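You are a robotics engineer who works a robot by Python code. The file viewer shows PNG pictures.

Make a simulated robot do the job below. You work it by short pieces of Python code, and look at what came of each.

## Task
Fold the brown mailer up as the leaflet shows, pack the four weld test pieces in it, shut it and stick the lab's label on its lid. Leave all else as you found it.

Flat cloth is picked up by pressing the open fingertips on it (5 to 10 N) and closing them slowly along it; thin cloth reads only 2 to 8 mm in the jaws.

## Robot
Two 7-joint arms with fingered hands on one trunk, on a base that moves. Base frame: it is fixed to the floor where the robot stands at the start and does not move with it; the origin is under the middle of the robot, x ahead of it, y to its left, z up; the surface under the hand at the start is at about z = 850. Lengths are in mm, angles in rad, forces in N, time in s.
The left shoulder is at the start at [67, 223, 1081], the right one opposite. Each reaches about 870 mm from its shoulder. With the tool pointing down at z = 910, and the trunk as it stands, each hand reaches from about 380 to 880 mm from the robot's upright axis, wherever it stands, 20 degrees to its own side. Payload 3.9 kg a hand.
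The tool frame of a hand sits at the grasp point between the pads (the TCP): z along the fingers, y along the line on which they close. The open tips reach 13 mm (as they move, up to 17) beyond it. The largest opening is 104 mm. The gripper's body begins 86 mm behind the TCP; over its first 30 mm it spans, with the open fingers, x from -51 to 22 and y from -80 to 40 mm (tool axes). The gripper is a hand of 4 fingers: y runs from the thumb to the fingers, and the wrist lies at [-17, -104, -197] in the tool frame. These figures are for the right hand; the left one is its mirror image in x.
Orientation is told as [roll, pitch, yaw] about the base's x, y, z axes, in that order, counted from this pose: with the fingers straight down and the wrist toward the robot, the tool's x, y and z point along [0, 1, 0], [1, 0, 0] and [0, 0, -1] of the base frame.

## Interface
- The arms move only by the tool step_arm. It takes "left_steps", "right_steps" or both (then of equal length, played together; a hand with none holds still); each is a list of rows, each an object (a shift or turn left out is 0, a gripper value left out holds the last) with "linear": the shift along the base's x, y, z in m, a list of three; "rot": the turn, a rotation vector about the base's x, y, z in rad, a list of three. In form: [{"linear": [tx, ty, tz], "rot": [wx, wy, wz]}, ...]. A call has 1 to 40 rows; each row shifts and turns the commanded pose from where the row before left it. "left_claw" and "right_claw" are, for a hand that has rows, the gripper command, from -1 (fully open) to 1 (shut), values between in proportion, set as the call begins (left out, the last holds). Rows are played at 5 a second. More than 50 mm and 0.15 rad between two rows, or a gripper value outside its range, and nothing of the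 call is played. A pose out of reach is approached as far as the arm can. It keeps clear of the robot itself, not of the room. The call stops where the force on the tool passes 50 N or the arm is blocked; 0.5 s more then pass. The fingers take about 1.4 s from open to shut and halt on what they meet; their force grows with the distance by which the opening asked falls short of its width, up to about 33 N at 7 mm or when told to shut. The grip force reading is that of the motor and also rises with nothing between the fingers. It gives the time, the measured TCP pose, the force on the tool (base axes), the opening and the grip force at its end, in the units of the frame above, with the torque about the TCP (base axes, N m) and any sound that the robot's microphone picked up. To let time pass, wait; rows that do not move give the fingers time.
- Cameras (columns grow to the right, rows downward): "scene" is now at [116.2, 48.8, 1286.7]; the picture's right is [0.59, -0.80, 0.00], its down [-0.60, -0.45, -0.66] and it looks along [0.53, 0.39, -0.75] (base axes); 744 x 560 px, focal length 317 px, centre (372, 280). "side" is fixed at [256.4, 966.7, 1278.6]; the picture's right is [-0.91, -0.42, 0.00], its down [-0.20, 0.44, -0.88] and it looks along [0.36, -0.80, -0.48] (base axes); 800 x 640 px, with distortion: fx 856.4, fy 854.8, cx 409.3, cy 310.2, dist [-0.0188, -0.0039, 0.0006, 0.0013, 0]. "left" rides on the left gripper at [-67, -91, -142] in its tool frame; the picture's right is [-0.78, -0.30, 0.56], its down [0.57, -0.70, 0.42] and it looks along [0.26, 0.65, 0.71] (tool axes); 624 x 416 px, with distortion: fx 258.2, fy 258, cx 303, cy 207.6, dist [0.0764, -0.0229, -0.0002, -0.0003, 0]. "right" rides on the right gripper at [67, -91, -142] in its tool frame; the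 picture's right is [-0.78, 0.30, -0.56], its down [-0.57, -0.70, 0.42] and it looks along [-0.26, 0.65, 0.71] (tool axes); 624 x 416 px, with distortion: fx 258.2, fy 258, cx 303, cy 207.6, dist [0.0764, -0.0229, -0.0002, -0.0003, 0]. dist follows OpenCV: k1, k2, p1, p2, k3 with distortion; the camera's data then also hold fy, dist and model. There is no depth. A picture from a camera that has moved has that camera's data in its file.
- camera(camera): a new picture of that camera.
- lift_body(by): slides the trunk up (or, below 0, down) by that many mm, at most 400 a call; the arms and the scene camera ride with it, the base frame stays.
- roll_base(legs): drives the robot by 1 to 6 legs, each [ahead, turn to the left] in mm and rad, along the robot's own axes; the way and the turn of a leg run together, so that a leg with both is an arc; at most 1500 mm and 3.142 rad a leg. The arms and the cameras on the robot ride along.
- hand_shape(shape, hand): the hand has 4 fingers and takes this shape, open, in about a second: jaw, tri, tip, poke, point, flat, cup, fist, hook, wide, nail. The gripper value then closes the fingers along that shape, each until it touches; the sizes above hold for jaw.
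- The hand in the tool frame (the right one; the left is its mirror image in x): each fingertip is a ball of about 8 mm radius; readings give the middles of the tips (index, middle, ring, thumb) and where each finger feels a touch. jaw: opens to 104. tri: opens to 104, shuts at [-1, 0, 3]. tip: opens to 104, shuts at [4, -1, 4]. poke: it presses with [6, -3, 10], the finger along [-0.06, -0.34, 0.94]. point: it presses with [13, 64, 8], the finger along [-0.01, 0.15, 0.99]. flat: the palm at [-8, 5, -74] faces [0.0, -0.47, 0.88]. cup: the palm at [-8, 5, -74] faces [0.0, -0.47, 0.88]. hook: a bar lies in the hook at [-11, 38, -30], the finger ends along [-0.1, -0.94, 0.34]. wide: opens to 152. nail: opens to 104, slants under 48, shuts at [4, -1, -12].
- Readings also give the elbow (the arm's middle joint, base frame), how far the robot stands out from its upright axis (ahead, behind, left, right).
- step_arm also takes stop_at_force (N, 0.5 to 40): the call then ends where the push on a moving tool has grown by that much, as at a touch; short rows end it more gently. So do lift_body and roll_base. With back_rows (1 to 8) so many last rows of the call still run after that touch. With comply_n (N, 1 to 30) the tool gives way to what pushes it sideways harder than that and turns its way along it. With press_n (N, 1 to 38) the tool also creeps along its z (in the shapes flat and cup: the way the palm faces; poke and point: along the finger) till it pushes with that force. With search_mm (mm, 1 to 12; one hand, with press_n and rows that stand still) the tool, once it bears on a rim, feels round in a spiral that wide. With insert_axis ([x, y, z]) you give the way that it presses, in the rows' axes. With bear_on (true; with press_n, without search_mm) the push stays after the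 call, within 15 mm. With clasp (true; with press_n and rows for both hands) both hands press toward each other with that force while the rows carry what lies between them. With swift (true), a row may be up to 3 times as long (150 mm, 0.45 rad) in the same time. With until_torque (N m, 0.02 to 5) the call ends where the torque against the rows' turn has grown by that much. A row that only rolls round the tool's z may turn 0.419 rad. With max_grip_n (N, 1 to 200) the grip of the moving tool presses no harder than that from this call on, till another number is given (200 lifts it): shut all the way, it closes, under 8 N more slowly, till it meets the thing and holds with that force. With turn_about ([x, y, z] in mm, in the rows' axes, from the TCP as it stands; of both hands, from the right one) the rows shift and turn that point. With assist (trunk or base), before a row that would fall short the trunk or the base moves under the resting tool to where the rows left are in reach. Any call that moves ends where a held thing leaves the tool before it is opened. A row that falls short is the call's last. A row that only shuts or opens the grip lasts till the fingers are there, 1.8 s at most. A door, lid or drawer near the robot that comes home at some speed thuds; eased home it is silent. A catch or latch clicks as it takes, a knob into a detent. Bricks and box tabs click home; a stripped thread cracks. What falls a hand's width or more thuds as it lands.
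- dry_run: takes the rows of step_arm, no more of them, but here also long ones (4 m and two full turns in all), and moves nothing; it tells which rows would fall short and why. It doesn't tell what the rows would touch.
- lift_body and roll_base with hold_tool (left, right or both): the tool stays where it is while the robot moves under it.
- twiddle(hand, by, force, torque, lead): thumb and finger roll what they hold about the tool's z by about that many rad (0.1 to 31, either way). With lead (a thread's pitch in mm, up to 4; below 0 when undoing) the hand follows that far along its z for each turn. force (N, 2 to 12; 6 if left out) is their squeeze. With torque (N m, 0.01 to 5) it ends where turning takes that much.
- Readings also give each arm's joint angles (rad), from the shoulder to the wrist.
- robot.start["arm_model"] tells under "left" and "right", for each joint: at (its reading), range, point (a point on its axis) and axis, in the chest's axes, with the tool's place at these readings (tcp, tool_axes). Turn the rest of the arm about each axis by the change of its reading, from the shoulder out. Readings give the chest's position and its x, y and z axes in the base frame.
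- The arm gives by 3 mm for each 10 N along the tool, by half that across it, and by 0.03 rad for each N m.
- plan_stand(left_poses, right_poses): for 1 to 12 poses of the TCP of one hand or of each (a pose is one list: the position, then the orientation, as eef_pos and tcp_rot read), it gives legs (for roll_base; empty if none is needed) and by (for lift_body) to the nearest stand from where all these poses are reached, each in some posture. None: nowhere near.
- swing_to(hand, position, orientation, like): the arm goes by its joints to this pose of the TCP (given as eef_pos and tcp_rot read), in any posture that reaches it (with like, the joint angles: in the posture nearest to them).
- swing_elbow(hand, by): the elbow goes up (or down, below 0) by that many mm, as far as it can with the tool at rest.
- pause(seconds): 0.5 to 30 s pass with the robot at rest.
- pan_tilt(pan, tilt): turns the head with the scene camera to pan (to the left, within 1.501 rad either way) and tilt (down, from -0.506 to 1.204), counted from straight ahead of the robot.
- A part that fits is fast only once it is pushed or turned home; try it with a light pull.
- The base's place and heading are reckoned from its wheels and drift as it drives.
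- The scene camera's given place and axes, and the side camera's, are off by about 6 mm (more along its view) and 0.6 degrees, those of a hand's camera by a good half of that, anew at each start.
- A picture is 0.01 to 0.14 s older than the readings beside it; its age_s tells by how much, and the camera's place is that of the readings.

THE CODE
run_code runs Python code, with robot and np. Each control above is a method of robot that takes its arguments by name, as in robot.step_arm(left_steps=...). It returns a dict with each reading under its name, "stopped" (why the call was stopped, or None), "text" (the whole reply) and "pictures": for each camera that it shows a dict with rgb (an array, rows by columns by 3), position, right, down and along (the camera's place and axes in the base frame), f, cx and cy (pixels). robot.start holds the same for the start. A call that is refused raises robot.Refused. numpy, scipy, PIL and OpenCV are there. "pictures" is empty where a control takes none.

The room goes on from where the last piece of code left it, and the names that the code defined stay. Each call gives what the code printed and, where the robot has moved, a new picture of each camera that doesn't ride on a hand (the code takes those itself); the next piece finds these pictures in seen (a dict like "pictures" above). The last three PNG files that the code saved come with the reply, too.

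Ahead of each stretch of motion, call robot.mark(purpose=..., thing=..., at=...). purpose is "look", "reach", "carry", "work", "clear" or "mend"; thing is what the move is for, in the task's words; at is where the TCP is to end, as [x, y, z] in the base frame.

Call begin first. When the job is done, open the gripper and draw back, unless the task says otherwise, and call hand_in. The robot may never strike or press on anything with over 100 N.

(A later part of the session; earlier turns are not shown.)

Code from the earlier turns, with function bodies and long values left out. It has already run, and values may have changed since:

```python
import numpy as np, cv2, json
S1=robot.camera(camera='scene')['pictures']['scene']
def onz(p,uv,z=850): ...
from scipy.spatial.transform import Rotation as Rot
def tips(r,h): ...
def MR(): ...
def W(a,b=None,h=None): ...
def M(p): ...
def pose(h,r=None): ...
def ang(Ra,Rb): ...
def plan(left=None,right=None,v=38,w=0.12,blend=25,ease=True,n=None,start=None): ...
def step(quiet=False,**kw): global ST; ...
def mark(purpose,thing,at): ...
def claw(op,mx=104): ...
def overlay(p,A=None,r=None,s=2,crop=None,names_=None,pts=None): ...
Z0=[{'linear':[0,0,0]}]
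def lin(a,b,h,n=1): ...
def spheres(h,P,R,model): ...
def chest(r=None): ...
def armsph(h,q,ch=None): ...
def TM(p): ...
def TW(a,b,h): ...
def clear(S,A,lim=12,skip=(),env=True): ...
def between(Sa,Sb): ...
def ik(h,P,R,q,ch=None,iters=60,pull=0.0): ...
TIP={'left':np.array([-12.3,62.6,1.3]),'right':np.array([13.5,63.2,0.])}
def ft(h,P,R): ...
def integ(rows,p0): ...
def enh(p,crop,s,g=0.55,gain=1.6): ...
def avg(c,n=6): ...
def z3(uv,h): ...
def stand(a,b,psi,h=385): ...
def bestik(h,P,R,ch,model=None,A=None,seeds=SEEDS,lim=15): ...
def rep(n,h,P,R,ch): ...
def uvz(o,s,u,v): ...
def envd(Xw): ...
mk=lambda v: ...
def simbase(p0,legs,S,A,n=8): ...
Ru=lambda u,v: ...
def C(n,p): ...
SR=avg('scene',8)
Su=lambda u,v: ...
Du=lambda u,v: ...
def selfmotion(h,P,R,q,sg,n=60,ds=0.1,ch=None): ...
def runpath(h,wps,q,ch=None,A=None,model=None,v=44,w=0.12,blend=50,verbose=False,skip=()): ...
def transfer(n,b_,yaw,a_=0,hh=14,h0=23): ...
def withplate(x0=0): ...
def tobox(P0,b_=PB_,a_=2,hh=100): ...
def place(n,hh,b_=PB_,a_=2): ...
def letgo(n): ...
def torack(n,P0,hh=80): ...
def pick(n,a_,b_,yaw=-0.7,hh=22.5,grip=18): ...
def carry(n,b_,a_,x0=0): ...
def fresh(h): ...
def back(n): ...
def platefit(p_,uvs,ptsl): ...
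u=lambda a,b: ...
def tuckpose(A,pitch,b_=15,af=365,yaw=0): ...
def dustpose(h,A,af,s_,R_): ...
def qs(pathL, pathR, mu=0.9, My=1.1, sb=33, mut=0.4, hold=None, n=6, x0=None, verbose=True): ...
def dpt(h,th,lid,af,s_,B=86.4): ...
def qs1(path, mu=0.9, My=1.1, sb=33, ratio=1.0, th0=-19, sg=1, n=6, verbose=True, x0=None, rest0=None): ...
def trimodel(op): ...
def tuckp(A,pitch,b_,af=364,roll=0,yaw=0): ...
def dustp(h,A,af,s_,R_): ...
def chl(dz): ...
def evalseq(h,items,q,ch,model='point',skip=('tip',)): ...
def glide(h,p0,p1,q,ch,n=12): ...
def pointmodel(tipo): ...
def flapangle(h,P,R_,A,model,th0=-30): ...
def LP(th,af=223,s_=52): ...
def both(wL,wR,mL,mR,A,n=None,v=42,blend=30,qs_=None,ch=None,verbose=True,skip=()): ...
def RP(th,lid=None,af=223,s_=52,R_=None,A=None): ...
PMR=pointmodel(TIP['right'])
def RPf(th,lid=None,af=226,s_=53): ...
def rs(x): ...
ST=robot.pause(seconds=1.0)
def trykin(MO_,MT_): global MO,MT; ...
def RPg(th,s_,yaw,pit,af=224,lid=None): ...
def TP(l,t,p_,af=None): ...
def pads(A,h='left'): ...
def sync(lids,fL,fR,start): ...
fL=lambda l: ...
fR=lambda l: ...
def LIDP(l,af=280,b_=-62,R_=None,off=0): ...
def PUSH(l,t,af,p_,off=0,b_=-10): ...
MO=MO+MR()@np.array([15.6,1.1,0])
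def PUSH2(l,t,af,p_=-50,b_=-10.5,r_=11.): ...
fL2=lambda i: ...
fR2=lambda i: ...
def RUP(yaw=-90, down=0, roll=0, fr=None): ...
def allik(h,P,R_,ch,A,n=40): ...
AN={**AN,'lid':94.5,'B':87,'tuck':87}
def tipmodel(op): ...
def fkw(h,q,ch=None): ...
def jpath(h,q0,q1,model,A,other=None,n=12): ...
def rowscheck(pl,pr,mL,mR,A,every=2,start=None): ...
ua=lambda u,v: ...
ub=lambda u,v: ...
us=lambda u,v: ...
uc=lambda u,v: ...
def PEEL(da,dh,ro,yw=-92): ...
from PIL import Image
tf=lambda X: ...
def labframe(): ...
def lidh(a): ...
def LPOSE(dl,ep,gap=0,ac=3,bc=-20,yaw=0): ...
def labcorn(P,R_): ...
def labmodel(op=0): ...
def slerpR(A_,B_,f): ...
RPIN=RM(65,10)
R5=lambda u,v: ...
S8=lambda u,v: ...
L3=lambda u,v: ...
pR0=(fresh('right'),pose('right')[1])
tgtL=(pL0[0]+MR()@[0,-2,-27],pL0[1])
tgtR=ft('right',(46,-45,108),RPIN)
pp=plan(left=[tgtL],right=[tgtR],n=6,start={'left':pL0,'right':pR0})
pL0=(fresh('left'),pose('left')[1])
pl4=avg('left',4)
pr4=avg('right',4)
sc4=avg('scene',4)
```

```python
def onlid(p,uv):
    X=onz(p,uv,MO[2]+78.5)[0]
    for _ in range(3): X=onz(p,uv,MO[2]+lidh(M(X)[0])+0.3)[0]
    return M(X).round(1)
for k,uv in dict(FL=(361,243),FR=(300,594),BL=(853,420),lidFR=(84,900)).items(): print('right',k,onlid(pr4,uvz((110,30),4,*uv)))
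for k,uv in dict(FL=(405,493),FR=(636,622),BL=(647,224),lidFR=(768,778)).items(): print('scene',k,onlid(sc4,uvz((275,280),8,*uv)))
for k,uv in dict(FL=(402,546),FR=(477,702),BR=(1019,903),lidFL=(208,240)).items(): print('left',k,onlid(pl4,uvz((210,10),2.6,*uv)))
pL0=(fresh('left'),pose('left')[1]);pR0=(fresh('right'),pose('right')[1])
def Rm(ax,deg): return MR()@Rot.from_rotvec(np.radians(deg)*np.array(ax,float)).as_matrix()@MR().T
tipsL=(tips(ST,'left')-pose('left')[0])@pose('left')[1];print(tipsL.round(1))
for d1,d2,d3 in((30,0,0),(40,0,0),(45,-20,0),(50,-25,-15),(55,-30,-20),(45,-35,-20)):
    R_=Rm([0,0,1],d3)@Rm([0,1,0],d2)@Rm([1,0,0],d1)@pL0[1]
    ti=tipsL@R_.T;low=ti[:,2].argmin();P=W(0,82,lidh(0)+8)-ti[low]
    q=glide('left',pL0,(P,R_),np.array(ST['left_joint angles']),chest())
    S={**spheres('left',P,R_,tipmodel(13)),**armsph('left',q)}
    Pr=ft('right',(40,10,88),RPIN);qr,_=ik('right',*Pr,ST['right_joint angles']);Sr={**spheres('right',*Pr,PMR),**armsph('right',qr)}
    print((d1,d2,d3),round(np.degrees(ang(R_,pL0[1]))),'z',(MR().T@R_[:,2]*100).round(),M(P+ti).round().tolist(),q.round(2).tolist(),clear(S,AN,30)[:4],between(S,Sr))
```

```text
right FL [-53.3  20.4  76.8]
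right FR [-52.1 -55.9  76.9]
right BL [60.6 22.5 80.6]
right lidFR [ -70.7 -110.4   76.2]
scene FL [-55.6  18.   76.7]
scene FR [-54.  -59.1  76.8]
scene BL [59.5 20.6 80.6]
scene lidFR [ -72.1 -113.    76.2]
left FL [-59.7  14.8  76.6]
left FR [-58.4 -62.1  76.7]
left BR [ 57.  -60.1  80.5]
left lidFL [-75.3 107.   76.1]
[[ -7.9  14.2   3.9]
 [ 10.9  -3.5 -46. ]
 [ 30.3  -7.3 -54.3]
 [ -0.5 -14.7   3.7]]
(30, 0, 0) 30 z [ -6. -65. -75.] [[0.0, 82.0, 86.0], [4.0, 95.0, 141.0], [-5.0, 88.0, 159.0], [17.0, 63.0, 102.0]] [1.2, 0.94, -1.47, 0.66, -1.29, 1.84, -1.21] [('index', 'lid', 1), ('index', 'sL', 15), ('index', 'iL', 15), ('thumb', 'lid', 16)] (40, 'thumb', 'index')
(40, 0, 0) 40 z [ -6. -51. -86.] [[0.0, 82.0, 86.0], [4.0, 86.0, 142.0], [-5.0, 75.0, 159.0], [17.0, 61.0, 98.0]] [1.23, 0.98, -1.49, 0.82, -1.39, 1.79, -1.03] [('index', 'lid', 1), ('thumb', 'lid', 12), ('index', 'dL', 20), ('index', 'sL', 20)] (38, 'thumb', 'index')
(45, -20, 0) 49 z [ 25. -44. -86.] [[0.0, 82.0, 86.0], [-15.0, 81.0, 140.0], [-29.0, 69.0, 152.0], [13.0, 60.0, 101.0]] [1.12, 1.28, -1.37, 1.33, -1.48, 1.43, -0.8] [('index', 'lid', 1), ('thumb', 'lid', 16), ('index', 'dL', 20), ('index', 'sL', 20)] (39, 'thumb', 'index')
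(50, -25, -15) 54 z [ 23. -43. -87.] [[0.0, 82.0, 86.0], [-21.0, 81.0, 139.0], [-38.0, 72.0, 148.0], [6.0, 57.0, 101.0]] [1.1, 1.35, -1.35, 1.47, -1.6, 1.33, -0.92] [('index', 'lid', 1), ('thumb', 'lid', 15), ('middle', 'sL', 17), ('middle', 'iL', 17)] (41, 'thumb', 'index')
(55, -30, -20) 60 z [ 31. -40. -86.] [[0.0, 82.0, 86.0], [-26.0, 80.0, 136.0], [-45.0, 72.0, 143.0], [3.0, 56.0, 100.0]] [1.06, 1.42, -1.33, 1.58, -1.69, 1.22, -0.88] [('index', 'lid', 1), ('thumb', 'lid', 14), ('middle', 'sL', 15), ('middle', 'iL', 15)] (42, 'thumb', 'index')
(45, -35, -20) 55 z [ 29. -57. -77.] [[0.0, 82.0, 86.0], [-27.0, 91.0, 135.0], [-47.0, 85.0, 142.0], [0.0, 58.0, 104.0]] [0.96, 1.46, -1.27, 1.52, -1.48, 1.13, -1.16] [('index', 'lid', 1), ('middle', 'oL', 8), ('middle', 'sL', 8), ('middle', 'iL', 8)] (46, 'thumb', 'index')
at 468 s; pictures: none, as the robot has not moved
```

```python
RHOLD=Rm([0,1,0],-20)@Rm([1,0,0],45)@pL0[1]
Ph=W(0,88,lidh(0)+8)-RHOLD@tipsL[0]
wL=[pL0,(Ph+MR()@[-12,-5,26],slerpR(pL0[1],RHOLD,0.85)),(Ph+[0,0,8],RHOLD)]
pl=plan(left=wL[1:],v=36,w=0.13,blend=20,start={'left':pL0})['left_steps']
ql,qr=rowscheck(pl,Z0*len(pl),tipmodel(13),PMR,AN,every=1,start={'left':pL0,'right':pR0})
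d=robot.dry_run(left_steps=pl)['text'];print(d[:60])
if d.startswith('every row'):
    mark('reach','brown mailer',Ph)
    r=step(left_steps=pl,max_grip_n=200)
    r=step(left_steps=lin(0,0,-2.5,6),stop_at_force=2.5)
```

```text
0 1 0 (109, 'thumb', 'index') [('index', 'F', 21)] [('tip', 'lid', 0)]
1 0 0 (104, 'thumb', 'index') [('index', 'F', 23)] [('tip', 'lid', 0)]
2 0 0 (100, 'thumb', 'index') [('index', 'lid', 24)] [('tip', 'lid', 0)]
3 0 0 (97, 'thumb', 'index') [('index', 'lid', 24)] [('tip', 'lid', 0)]
4 0 0 (96, 'thumb', 'index') [('index', 'lid', 25)] [('tip', 'lid', 0)]
5 0 0 (97, 'thumb', 'index') [('index', 'lid', 25)] [('tip', 'lid', 0)]
6 0 0 (97, 'thumb', 'index') [('index', 'lid', 17)] [('tip', 'lid', 0)]
7 0 0 (97, 'thumb', 'index') [('index', 'lid', 9)] [('tip', 'lid', 0)]
every row is in reach
left fingertips at the last pose, as n
stopped: None | t 470.5 | chest z 1268.1
left M [  2.   75.2 105.7] ypr [135.9  29.2   8.2] F [ 0.1 -0.9 -0.4] T [-0.01, -0.02, -0.01] op 13.1 g 0.0 tip
    tips [[-0.1, 87.3, 94.5], [-15.2, 86.0, 148.6], [-29.2, 74.5, 160.0], [12.5, 65.0, 109.6]] q [1.11, 1.29, -1.34, 1.33, -1.49, 1.45, -0.81]
right M [  29.9 -106.5   98.1] ypr [65.   9.4  0.1] F [ 0.4 -0.9  2.2] T [0.17, 0.0, 0.0] op 96.0 g 0.1 point
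    tips [[44.6, -44.3, 87.2], [40.6, -108.9, 154.4], [57.2, -119.7, 159.6], [27.2, -67.9, 119.4]] q [1.27, 0.36, -1.38, 1.5, 1.06, -0.99, 0.56]
  * right_still pressing with 2.5
  * right_touch [[9.8, 69.3, 5.8], None, None, None]
  * left joints allow a turn about the tool's z of [1.571, -6.283]
stopped: stopped in row 5 (left hand): the force on the tool changed by as much as was asked; the commanded pose now lies on the row's line, as far along as the tool got | t 472.0 | chest z 1268.1
left M [ 1.2 73.9 97.7] ypr [135.6  29.    8.1] F [-0.2 -0.2  0.8] T [0.02, 0.02, 0.0] op 14.3 g 0.1 tip
    tips [[-1.1, 85.3, 87.7], [-15.9, 84.7, 140.6], [-29.9, 73.1, 152.0], [11.7, 63.7, 101.6]] q [1.1, 1.28, -1.35, 1.32, -1.49, 1.44, -0.81]
right M [  29.7 -106.5   97.7] ypr [65.   9.5  0.1] F [-1.7 -0.6  1.8] T [0.16, -0.03, 0.01] op 96.0 g 0.0 point
    tips [[44.2, -45.3, 88.5], [40.4, -108.8, 154.0], [57.1, -119.7, 159.2], [27.0, -67.9, 119.0]] q [1.27, 0.36, -1.39, 1.5, 1.06, -0.99, 0.56]
  * left_touch [[-11.5, 13.5, 12.6], None, None, None]
  * right_still pressing with 2.5
  * right_touch [[9.2, 68.7, 4.1], None, None, None]
  * left joints allow a turn about the tool's z of [1.571, -6.283]
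  * stopped in row 5 (left hand) the force on the tool changed by as much as was asked; the commanded pose now lies on the row's line, as far along as the tool got
at 472 s; pictures: scene, side
```

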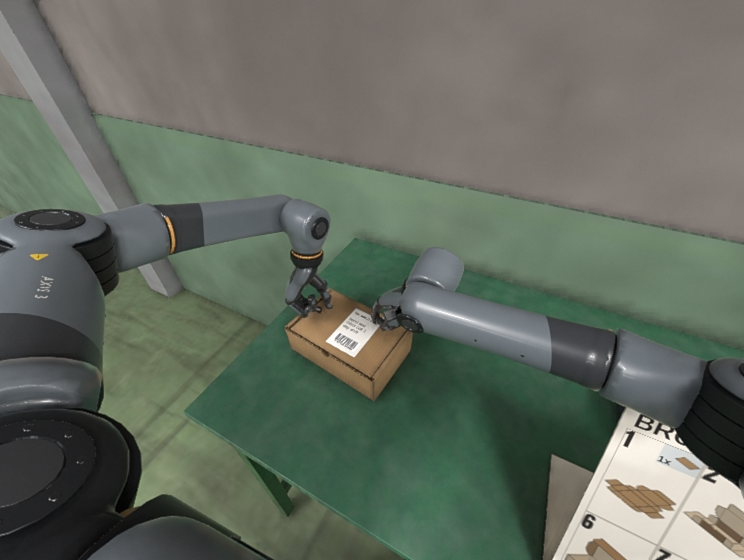

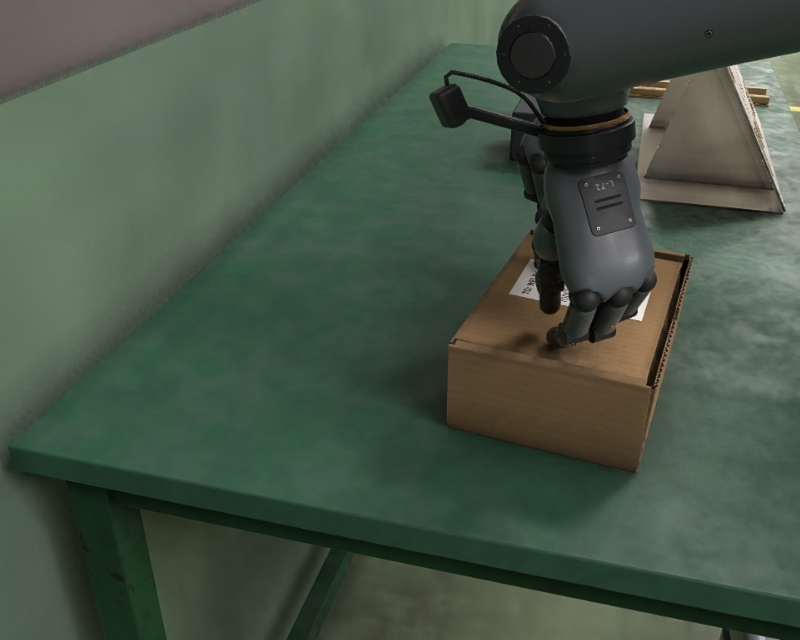

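```python
pR0=(fresh('right'),pose('right')[1])
for P_ in((45,-45),(-47,-47),(-47,-20),(52,-19),(52,8),(-47,7)):
    Pr=ft('right',(P_[0],P_[1],lidh(P_[0])+6),pR0[1]);qr,e=ik('right',*Pr,ST['right_joint angles']);Sr={**spheres('right',*Pr,PMR),**armsph('right',qr)}
    Sl={**spheres('left',*pose('left'),tipmodel(13)),**armsph('left',np.array(ST['left_joint angles']))}
    print(P_,round(e),qr.round(2).tolist(),clear(Sr,AN,60,skip=('tip','index'))[:3],between(Sl,Sr))
mark('work','brown mailer',pose('left')[0])
r=step(left_steps=Z0*4,press_n=8,bear_on=True,insert_axis=[0,0,-1])
```

```text
(45, -45) 0 [1.28, 0.36, -1.39, 1.49, 1.07, -0.99, 0.56] [('thumb', 'lid', 30), ('fore', 'leaflet', 31), ('middle', 'lid', 34)] (96, 'thumb', 'index')
(-47, -47) 1 [1.24, 0.38, -1.44, 1.77, 0.89, -1.08, 0.83] [('thumb', 'F', 29), ('thumb', 'lid', 29), ('fore', 'leaflet', 29)] (104, 'ring', 'index')
(-47, -20) 1 [1.26, 0.29, -1.44, 1.66, 0.91, -1.08, 0.82] [('thumb', 'F', 29), ('thumb', 'lid', 29), ('thumb', 'tuck', 30)] (77, 'ring', 'index')
(52, -19) 0 [1.31, 0.26, -1.38, 1.36, 1.1, -0.98, 0.52] [('thumb', 'lid', 30), ('middle', 'lid', 34), ('middle', 'B', 37)] (75, 'thumb', 'index')
(52, 8) 0 [1.34, 0.15, -1.38, 1.22, 1.13, -0.97, 0.49] [('thumb', 'lid', 30), ('middle', 'lid', 34), ('middle', 'B', 37)] (51, 'thumb', 'index')
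(-47, 7) 0 [1.29, 0.2, -1.44, 1.55, 0.93, -1.06, 0.8] [('thumb', 'F', 29), ('thumb', 'lid', 29), ('thumb', 'tuck', 30)] (51, 'ring', 'index')
stopped: None | t 473.3 | chest z 1269.2
left M [-0.  75.7 98. ] ypr [135.8  29.    7.7] F [-2.4  1.8  9.4] T [0.11, 0.0, 0.01] op 13.3 g 0.0 tip
    tips [[0.0, 85.7, 87.8], [-17.4, 86.2, 140.9], [-31.4, 74.5, 152.2], [10.5, 65.5, 101.9]] q [1.1, 1.28, -1.35, 1.32, -1.5, 1.44, -0.8]
right M [  29.7 -106.9   98.9] ypr [65.   9.6  0. ] F [ 0.2 -0.8  1.8] T [0.14, -0.04, -0.03] op 0.2 g 0.1 point
    tips [[44.4, -45.1, 88.1], [40.3, -109.2, 155.2], [57.0, -120.0, 160.4], [27.0, -68.3, 120.1]] q [1.27, 0.36, -1.39, 1.5, 1.06, -1.0, 0.56]
  * left_mean force [-2.12, 1.12, 6.34]
  * left_still pressing with 8
  * left_touch [[-11.9, 11.0, 12.0], None, None, None]
  * right_mean force [0.4, -0.02, 2.23]
  * right_still pressing with 2.5
  * right_touch [[10.1, 69.8, 5.9], None, None, None]
  * left joints allow a turn about the tool's z of [1.571, -6.283]
at 473 s; pictures: scene, side
```

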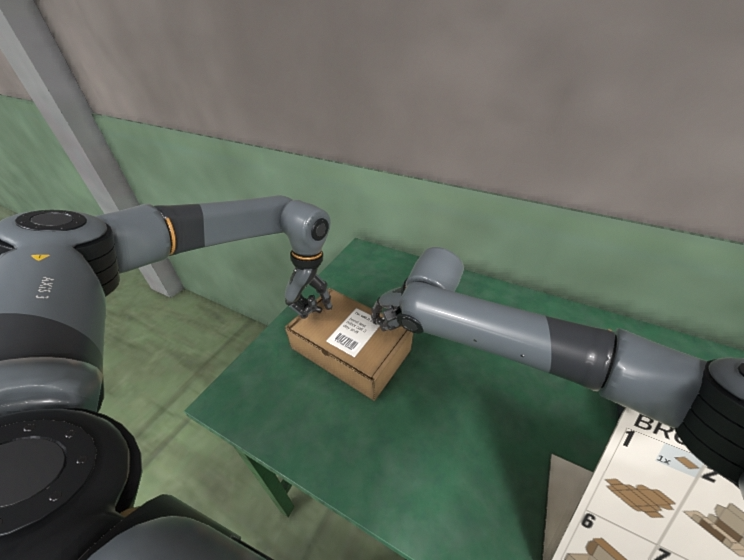

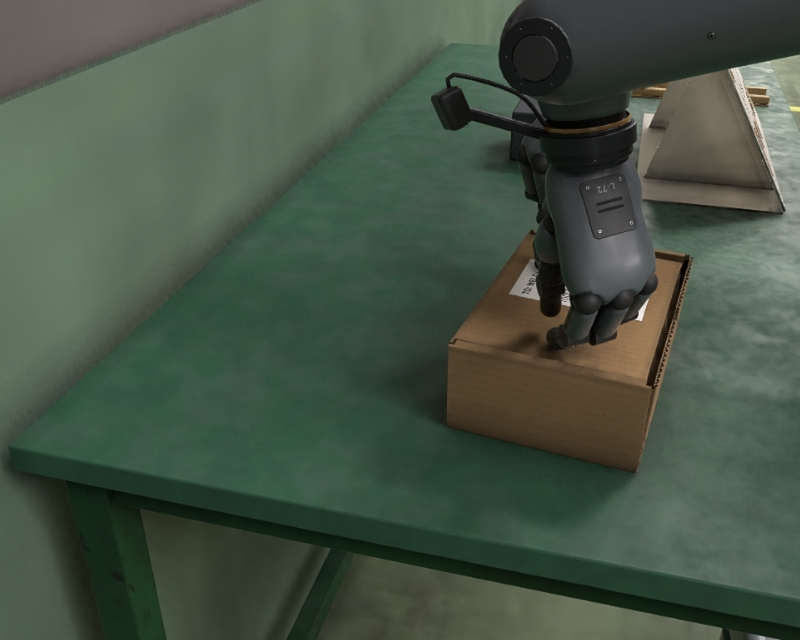

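```python
mark('work',"lab's label",ft('right',(-47,-47,lidh(-47)+8),pR0[1])[0])
sdA=avg('side',3)
r=step(right_steps=Z0*1+lin(-3,0,-0.1,1)+lin(-7,0,-0.23,4),press_n=4,bear_on=True,insert_axis=[0,0,-1])
pr4=avg('right',4);sdB=avg('side',3);pl4=avg('left',4)
Image.fromarray(enh(pr4,(130,30,420,300),4,1,1.1)).save('a.png')
Image.fromarray(np.hstack([overlay(sdA,AN,None,2,(420,200,720,480),['lid']),overlay(sdB,AN,None,2,(420,200,720,480),['lid'])])).save('b.png')
Image.fromarray(enh(pl4,(0,0,624,416),2,1,1.1)).save('c.png')
```

```text
stopped: None | t 475.0 | chest z 1269.2
left M [ 2.1 73.3 99.1] ypr [135.7  29.    7.6] F [-1.   0.4  9.4] T [0.08, -0.02, 0.0] op 12.8 g 0.2 tip
    tips [[0.9, 85.1, 88.5], [-15.3, 83.7, 142.0], [-29.4, 72.1, 153.2], [12.6, 63.0, 103.0]] q [1.1, 1.28, -1.35, 1.32, -1.5, 1.44, -0.8]
right M [   0.6 -107.    97. ] ypr [64.8  9.2  0. ] F [1.9 0.6 4.3] T [0.24, -0.12, -0.09] op 0.2 g 0.1 point
    tips [[15.6, -45.1, 86.6], [11.1, -109.6, 153.3], [27.8, -120.5, 158.5], [-2.0, -68.4, 118.4]] q [1.25, 0.37, -1.4, 1.6, 0.99, -1.02, 0.66]
  * left_still pressing with 8
  * left_touch [[-12.5, 13.5, 13.2], None, None, None]
  * right_still pressing with 4
  * right_touch [[10.1, 68.4, 5.7], None, None, None]
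  * right joints allow a turn about the tool's z of [1.745, -1.222]
at 475 s; pictures: scene, side, a.png, b.png, c.png
```

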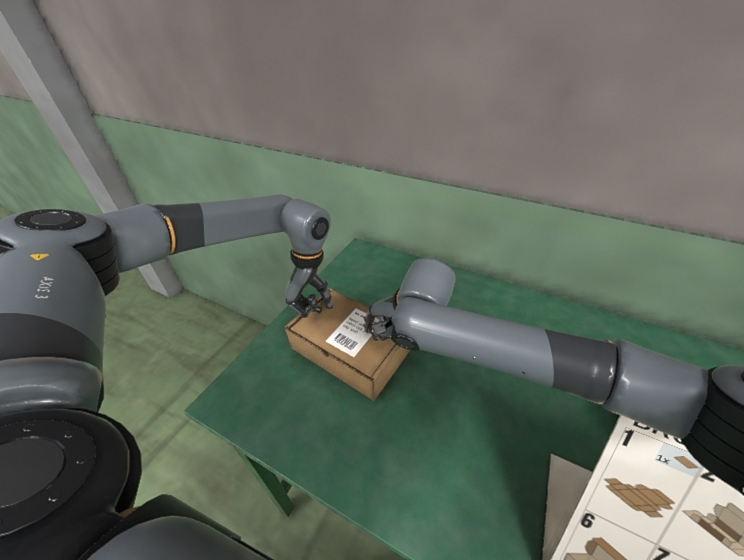

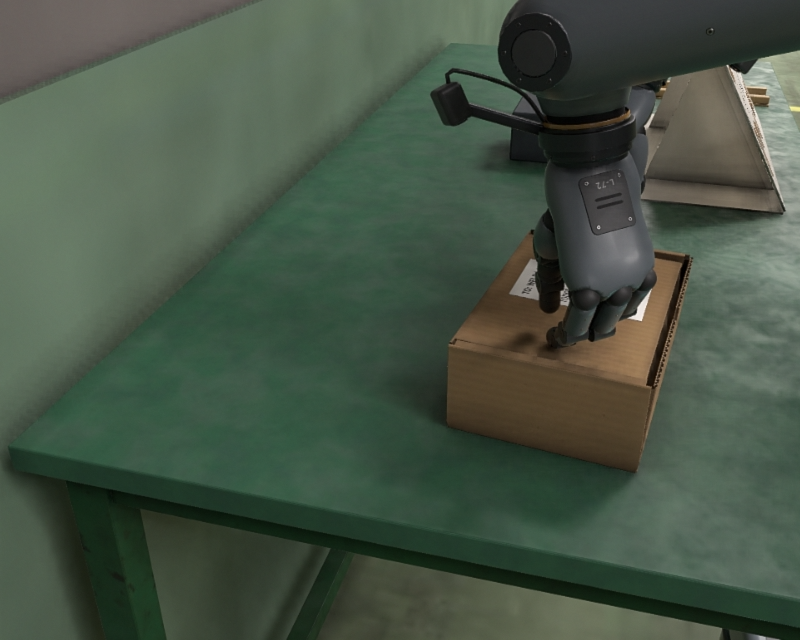

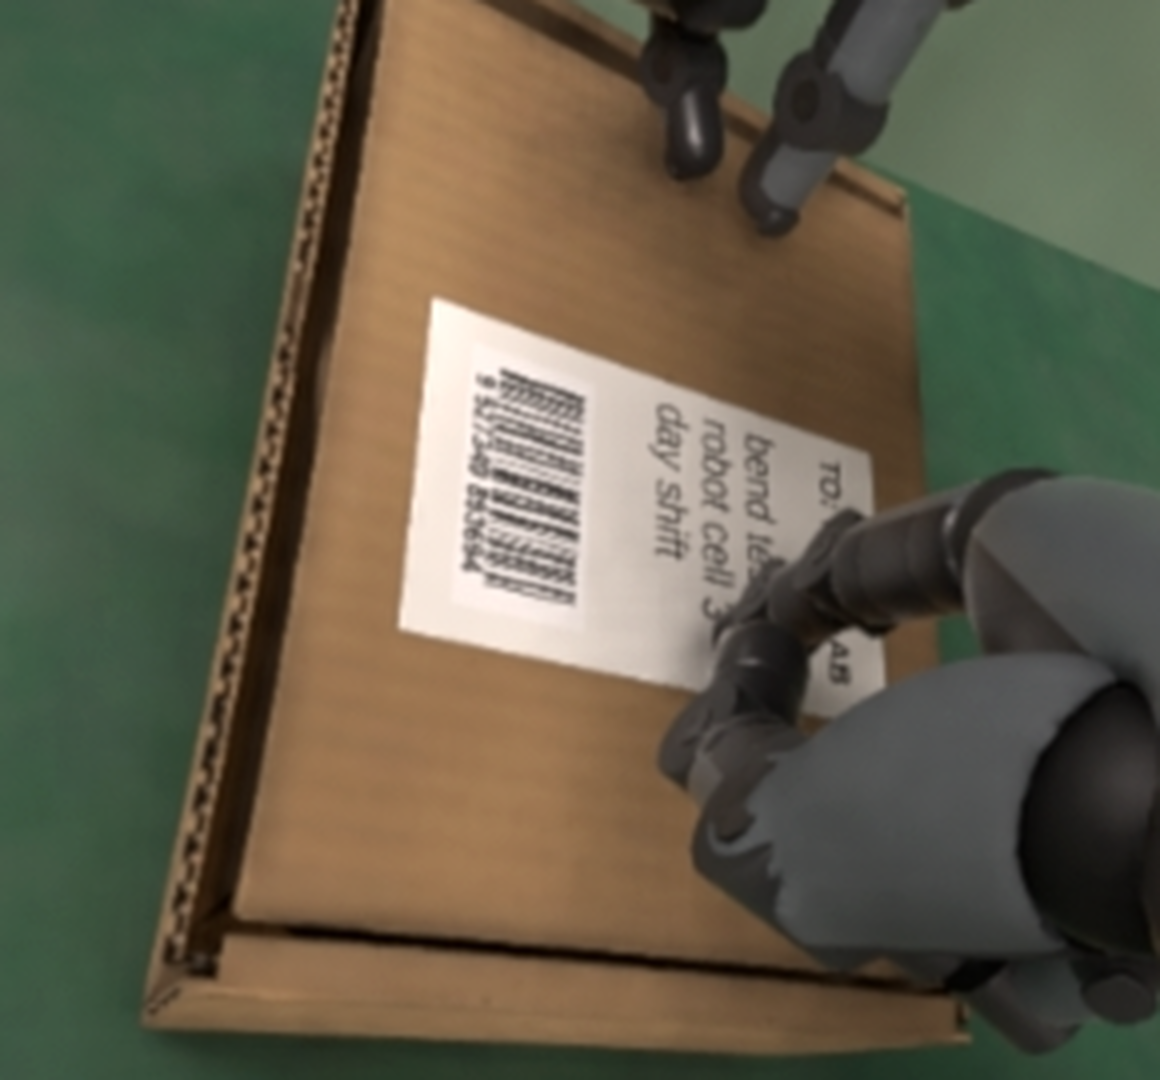

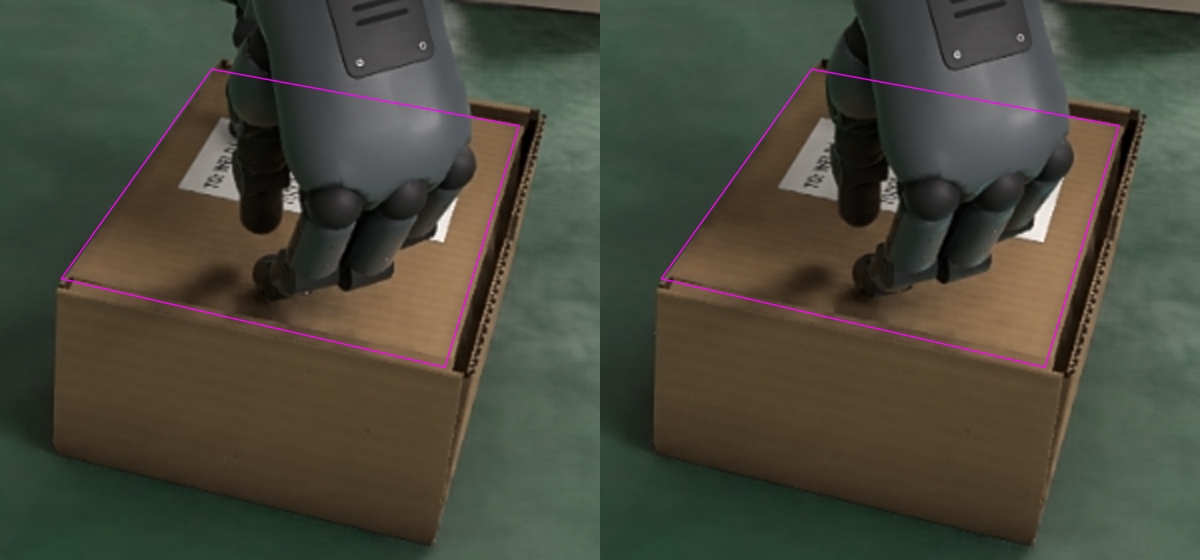

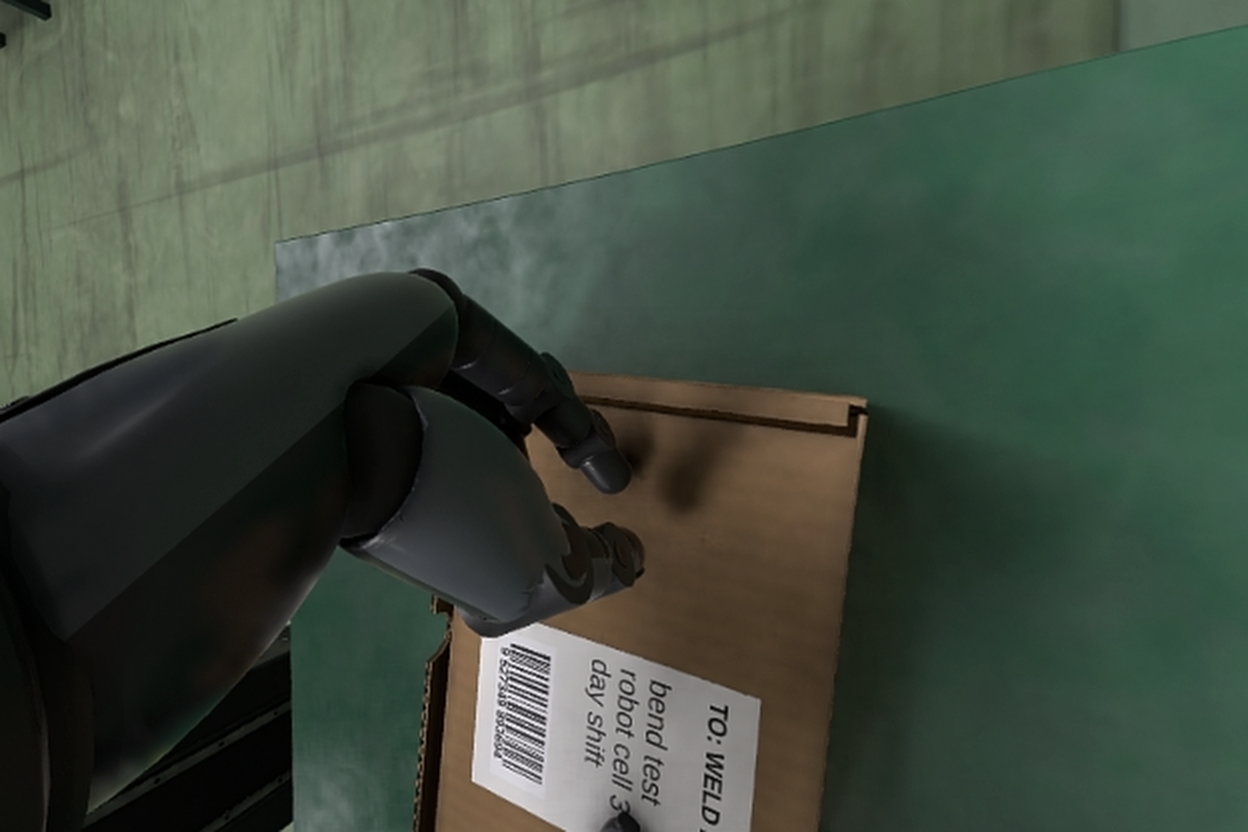

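```python
pR0=(fresh('right'),pose('right')[1]);t0=M(pR0[0]+pR0[1]@TIP['right']);print(t0)
dh=t0[2]-lidh(t0[0])
lane=[(-51,-47),(-51,-20),(56,-18),(56,9),(-48,7)]
wR=[ft('right',(a,b,lidh(a)+dh),pR0[1]) for a,b in lane]
pr=plan(right=wR,v=13,blend=12,start={'right':pR0})['right_steps'];print(len(pr))
tr=integ(pr,pR0);print([M(P+R_@TIP['right'])[:2].round().tolist() for P,R_ in tr])
d=robot.dry_run(right_steps=pr)['text'];print(d[:60])
if d.startswith('every row') and len(pr)<=40:
    mark('work',"lab's label",wR[-1][0])
    r=step(right_steps=pr,press_n=5.5,insert_axis=[0,0,-1])
    pr4=avg('right',4);sdB=avg('side',3);pl4=avg('left',4)
    Image.fromarray(enh(pr4,(130,30,520,400),3,1,1.1)).save('a.png')
    Image.fromarray(np.hstack([overlay(sdA,AN,None,2,(420,200,720,480),['lid']),overlay(sdB,AN,None,2,(420,200,720,480),['lid'])])).save('b.png')
    Image.fromarray(enh(pl4,(0,0,624,416),2,1,1.1)).save('c.png')
```

```text
[ 16.1 -45.8  85.6]
26
[[10.0, -46.0], [-0.0, -46.0], [-13.0, -46.0], [-26.0, -47.0], [-39.0, -47.0], [-49.0, -42.0], [-51.0, -29.0], [-43.0, -20.0], [-30.0, -20.0], [-17.0, -19.0], [-4.0, -19.0], [8.0, -19.0], [21.0, -19.0], [34.0, -18.0], [46.0, -18.0], [55.0, -10.0], [55.0, 2.0], [45.0, 9.0], [32.0, 9.0], [19.0, 8.0], [7.0, 8.0], [-6.0, 8.0], [-19.0, 8.0], [-31.0, 7.0], [-42.0, 7.0], [-48.0, 7.0]]
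every row is in reach
right fingertips at the last pose, as 
stopped: None | t 480.7 | chest z 1270.0
left M [ 2.5 72.8 99.2] ypr [135.7  29.    7.7] F [-0.7  0.2  6.6] T [0.1, -0.04, -0.01] op 14.7 g 0.0 tip
    tips [[0.4, 84.6, 87.5], [-14.9, 83.2, 142.1], [-29.0, 71.6, 153.4], [13.0, 62.5, 103.1]] q [1.1, 1.28, -1.35, 1.32, -1.49, 1.44, -0.8]
right M [-62.3 -55.8  93.9] ypr [64.6  8.9  0. ] F [1.5 0.5 5.4] T [0.44, -0.13, -0.15] op 0.2 g 0.0 point
    tips [[-46.9, 7.2, 84.0], [-52.0, -58.7, 150.2], [-35.4, -69.7, 155.4], [-64.9, -17.3, 115.5]] q [1.23, 0.19, -1.4, 1.55, 0.87, -1.1, 0.79]
  * left_still pressing with 8
  * left_touch [[-11.9, 15.2, 12.2], None, None, None]
  * right_touch [[9.4, 69.7, 5.0], None, None, None]
  * right joints allow a turn about the tool's z of [1.222, -1.222]
at 481 s; pictures: scene, side, a.png, b.png, c.png
```

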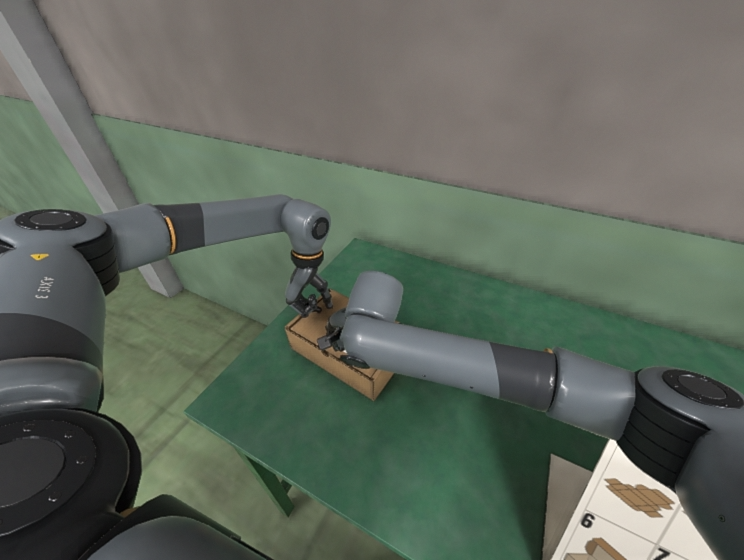

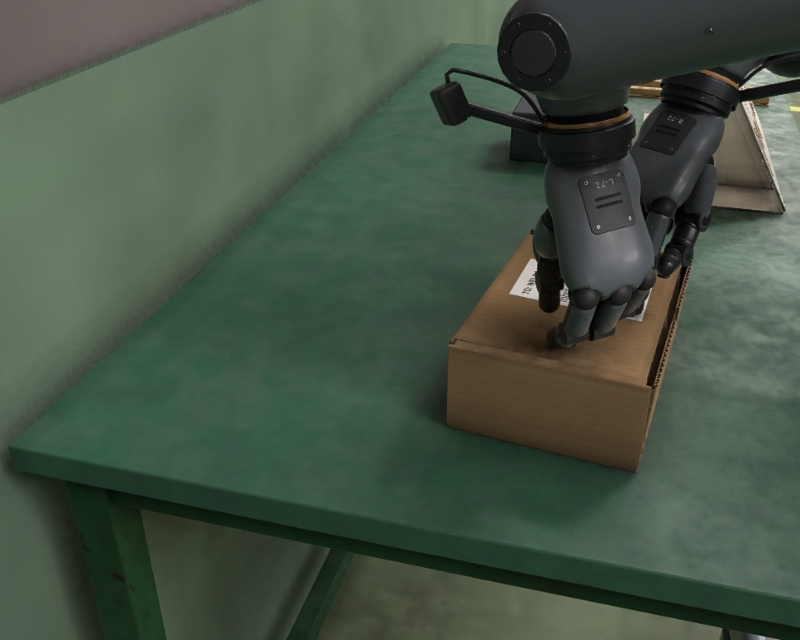

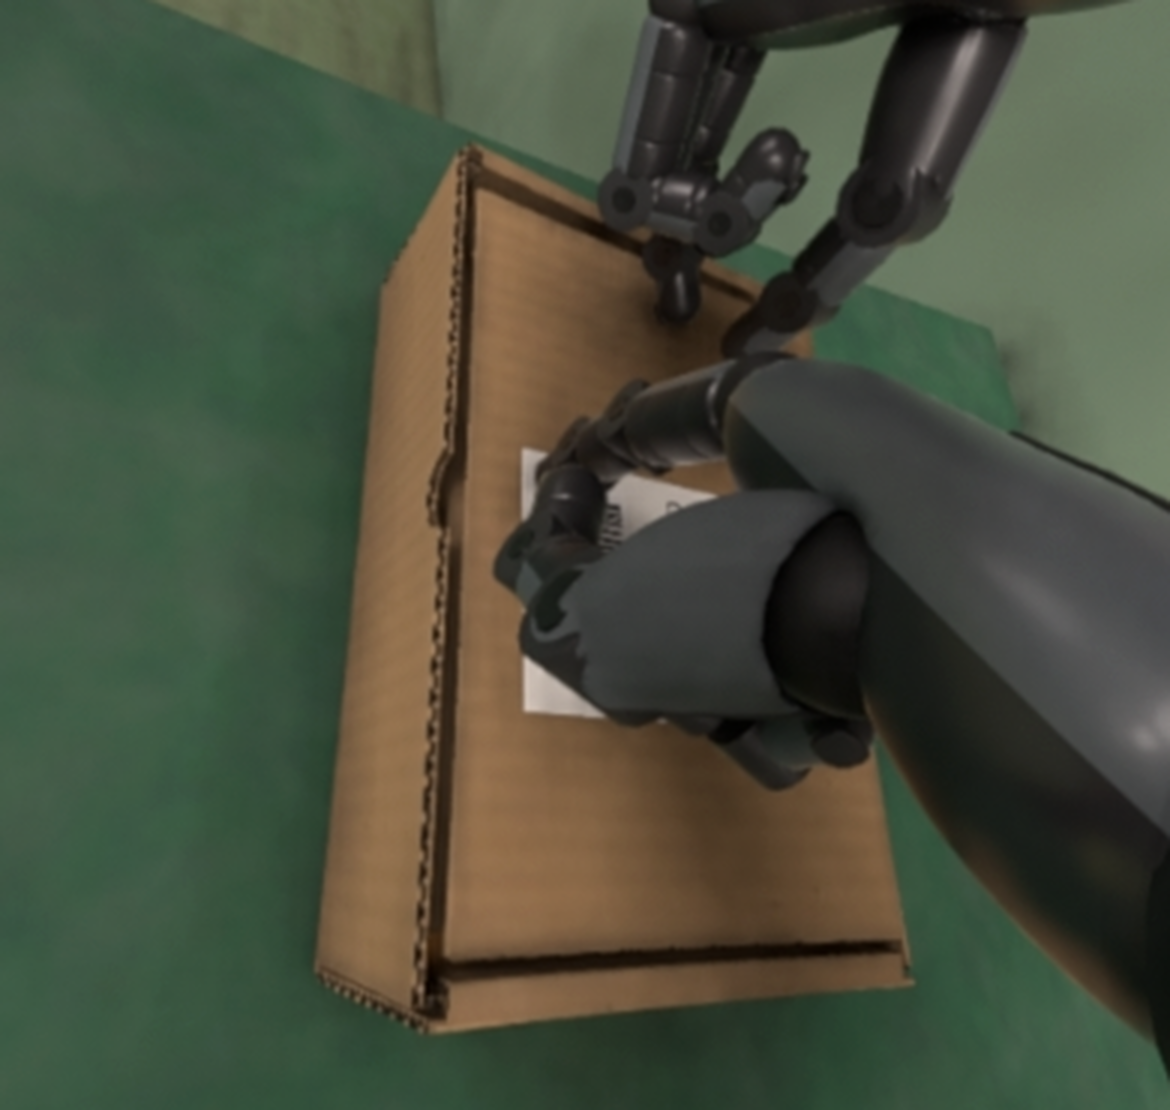

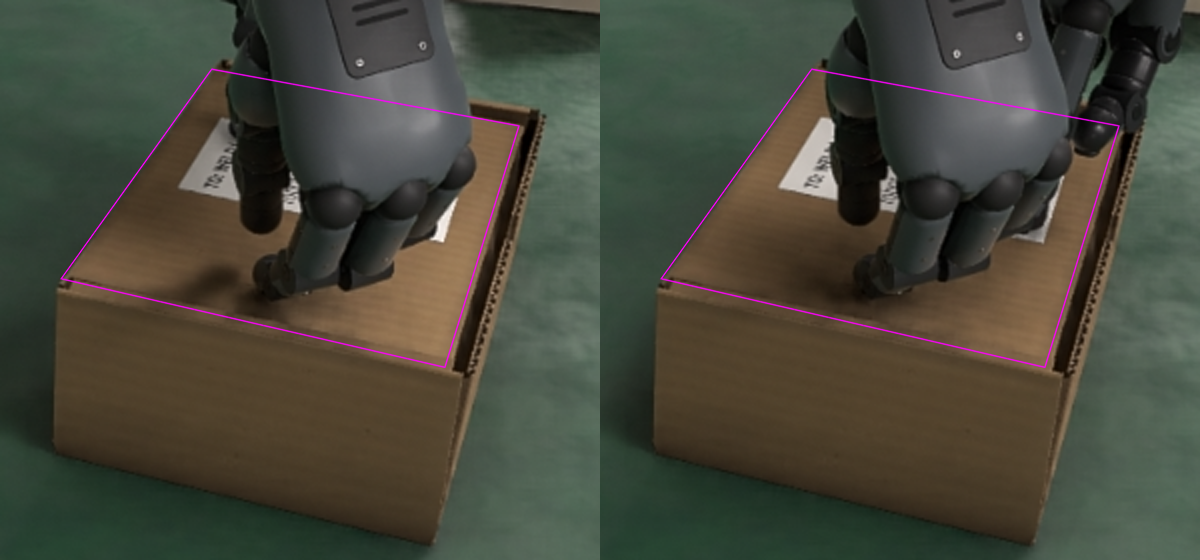

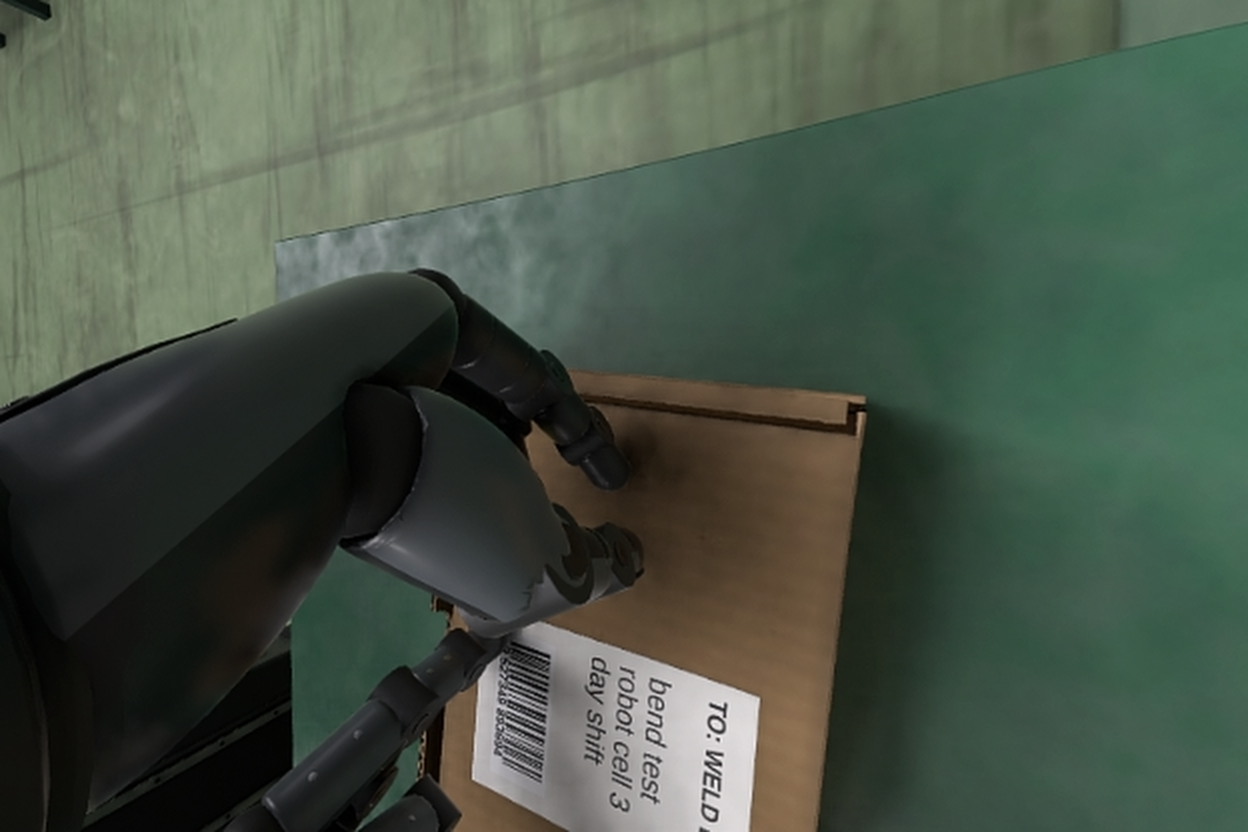

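```python
import os,glob
print(sorted([(round(os.path.getmtime(f))%100000,f) for f in glob.glob('*.png')]))
G=dict(globals());L_=[]
for k,v in G.items():
    if isinstance(v,dict) and 'rgb' in v and 'position' in v:
        X=TW(-190,-635,130);d=X-np.array(v['position']);c=d@np.array(v['along'])/np.linalg.norm(d)
        if c>0.75 and TM(v['position'])[0]<-250: L_.append((k,v['rgb'].shape,round(float(np.linalg.norm(d))),round(float(c),2)))
print(L_)
```

```text
[(26183, 'hold.png'), (26183, 'holdr.png'), (27732, 'l0.png'), (27858, 'l1.png'), (28004, 'l2.png'), (28327, 'r2.png'), (29103, 'r0.png'), (29320, 'lab.png'), (29514, 'd.png'), (30159, 'sc.png'), (30778, 's.png'), (30837, 'l.png'), (30921, 'y.png'), (30941, 'r.png'), (32157, 'scene.png'), (33854, 'left.png'), (33854, 'side.png'), (33900, 'right.png'), (34662, 'a.png'), (34663, 'b.png'), (34663, 'c.png')]
[('S1', (560, 744, 3), 517, 0.97), ('S2', (560, 744, 3), 751, 0.91), ('S3', (560, 744, 3), 824, 0.95), ('SR', (560, 744, 3), 623, 0.99), ('SR2', (560, 744, 3), 623, 0.99)]
at 481 s; pictures: none, as the robot has not moved
```

```python
Image.fromarray(cv2.resize(S1['rgb'],None,fx=2,fy=2,interpolation=cv2.INTER_LANCZOS4)).save('a.png')
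Image.fromarray(cv2.resize(SR['rgb'],None,fx=2,fy=2,interpolation=cv2.INTER_LANCZOS4)).save('b.png')
```

```text
at 481 s; pictures: a.png, b.png
```

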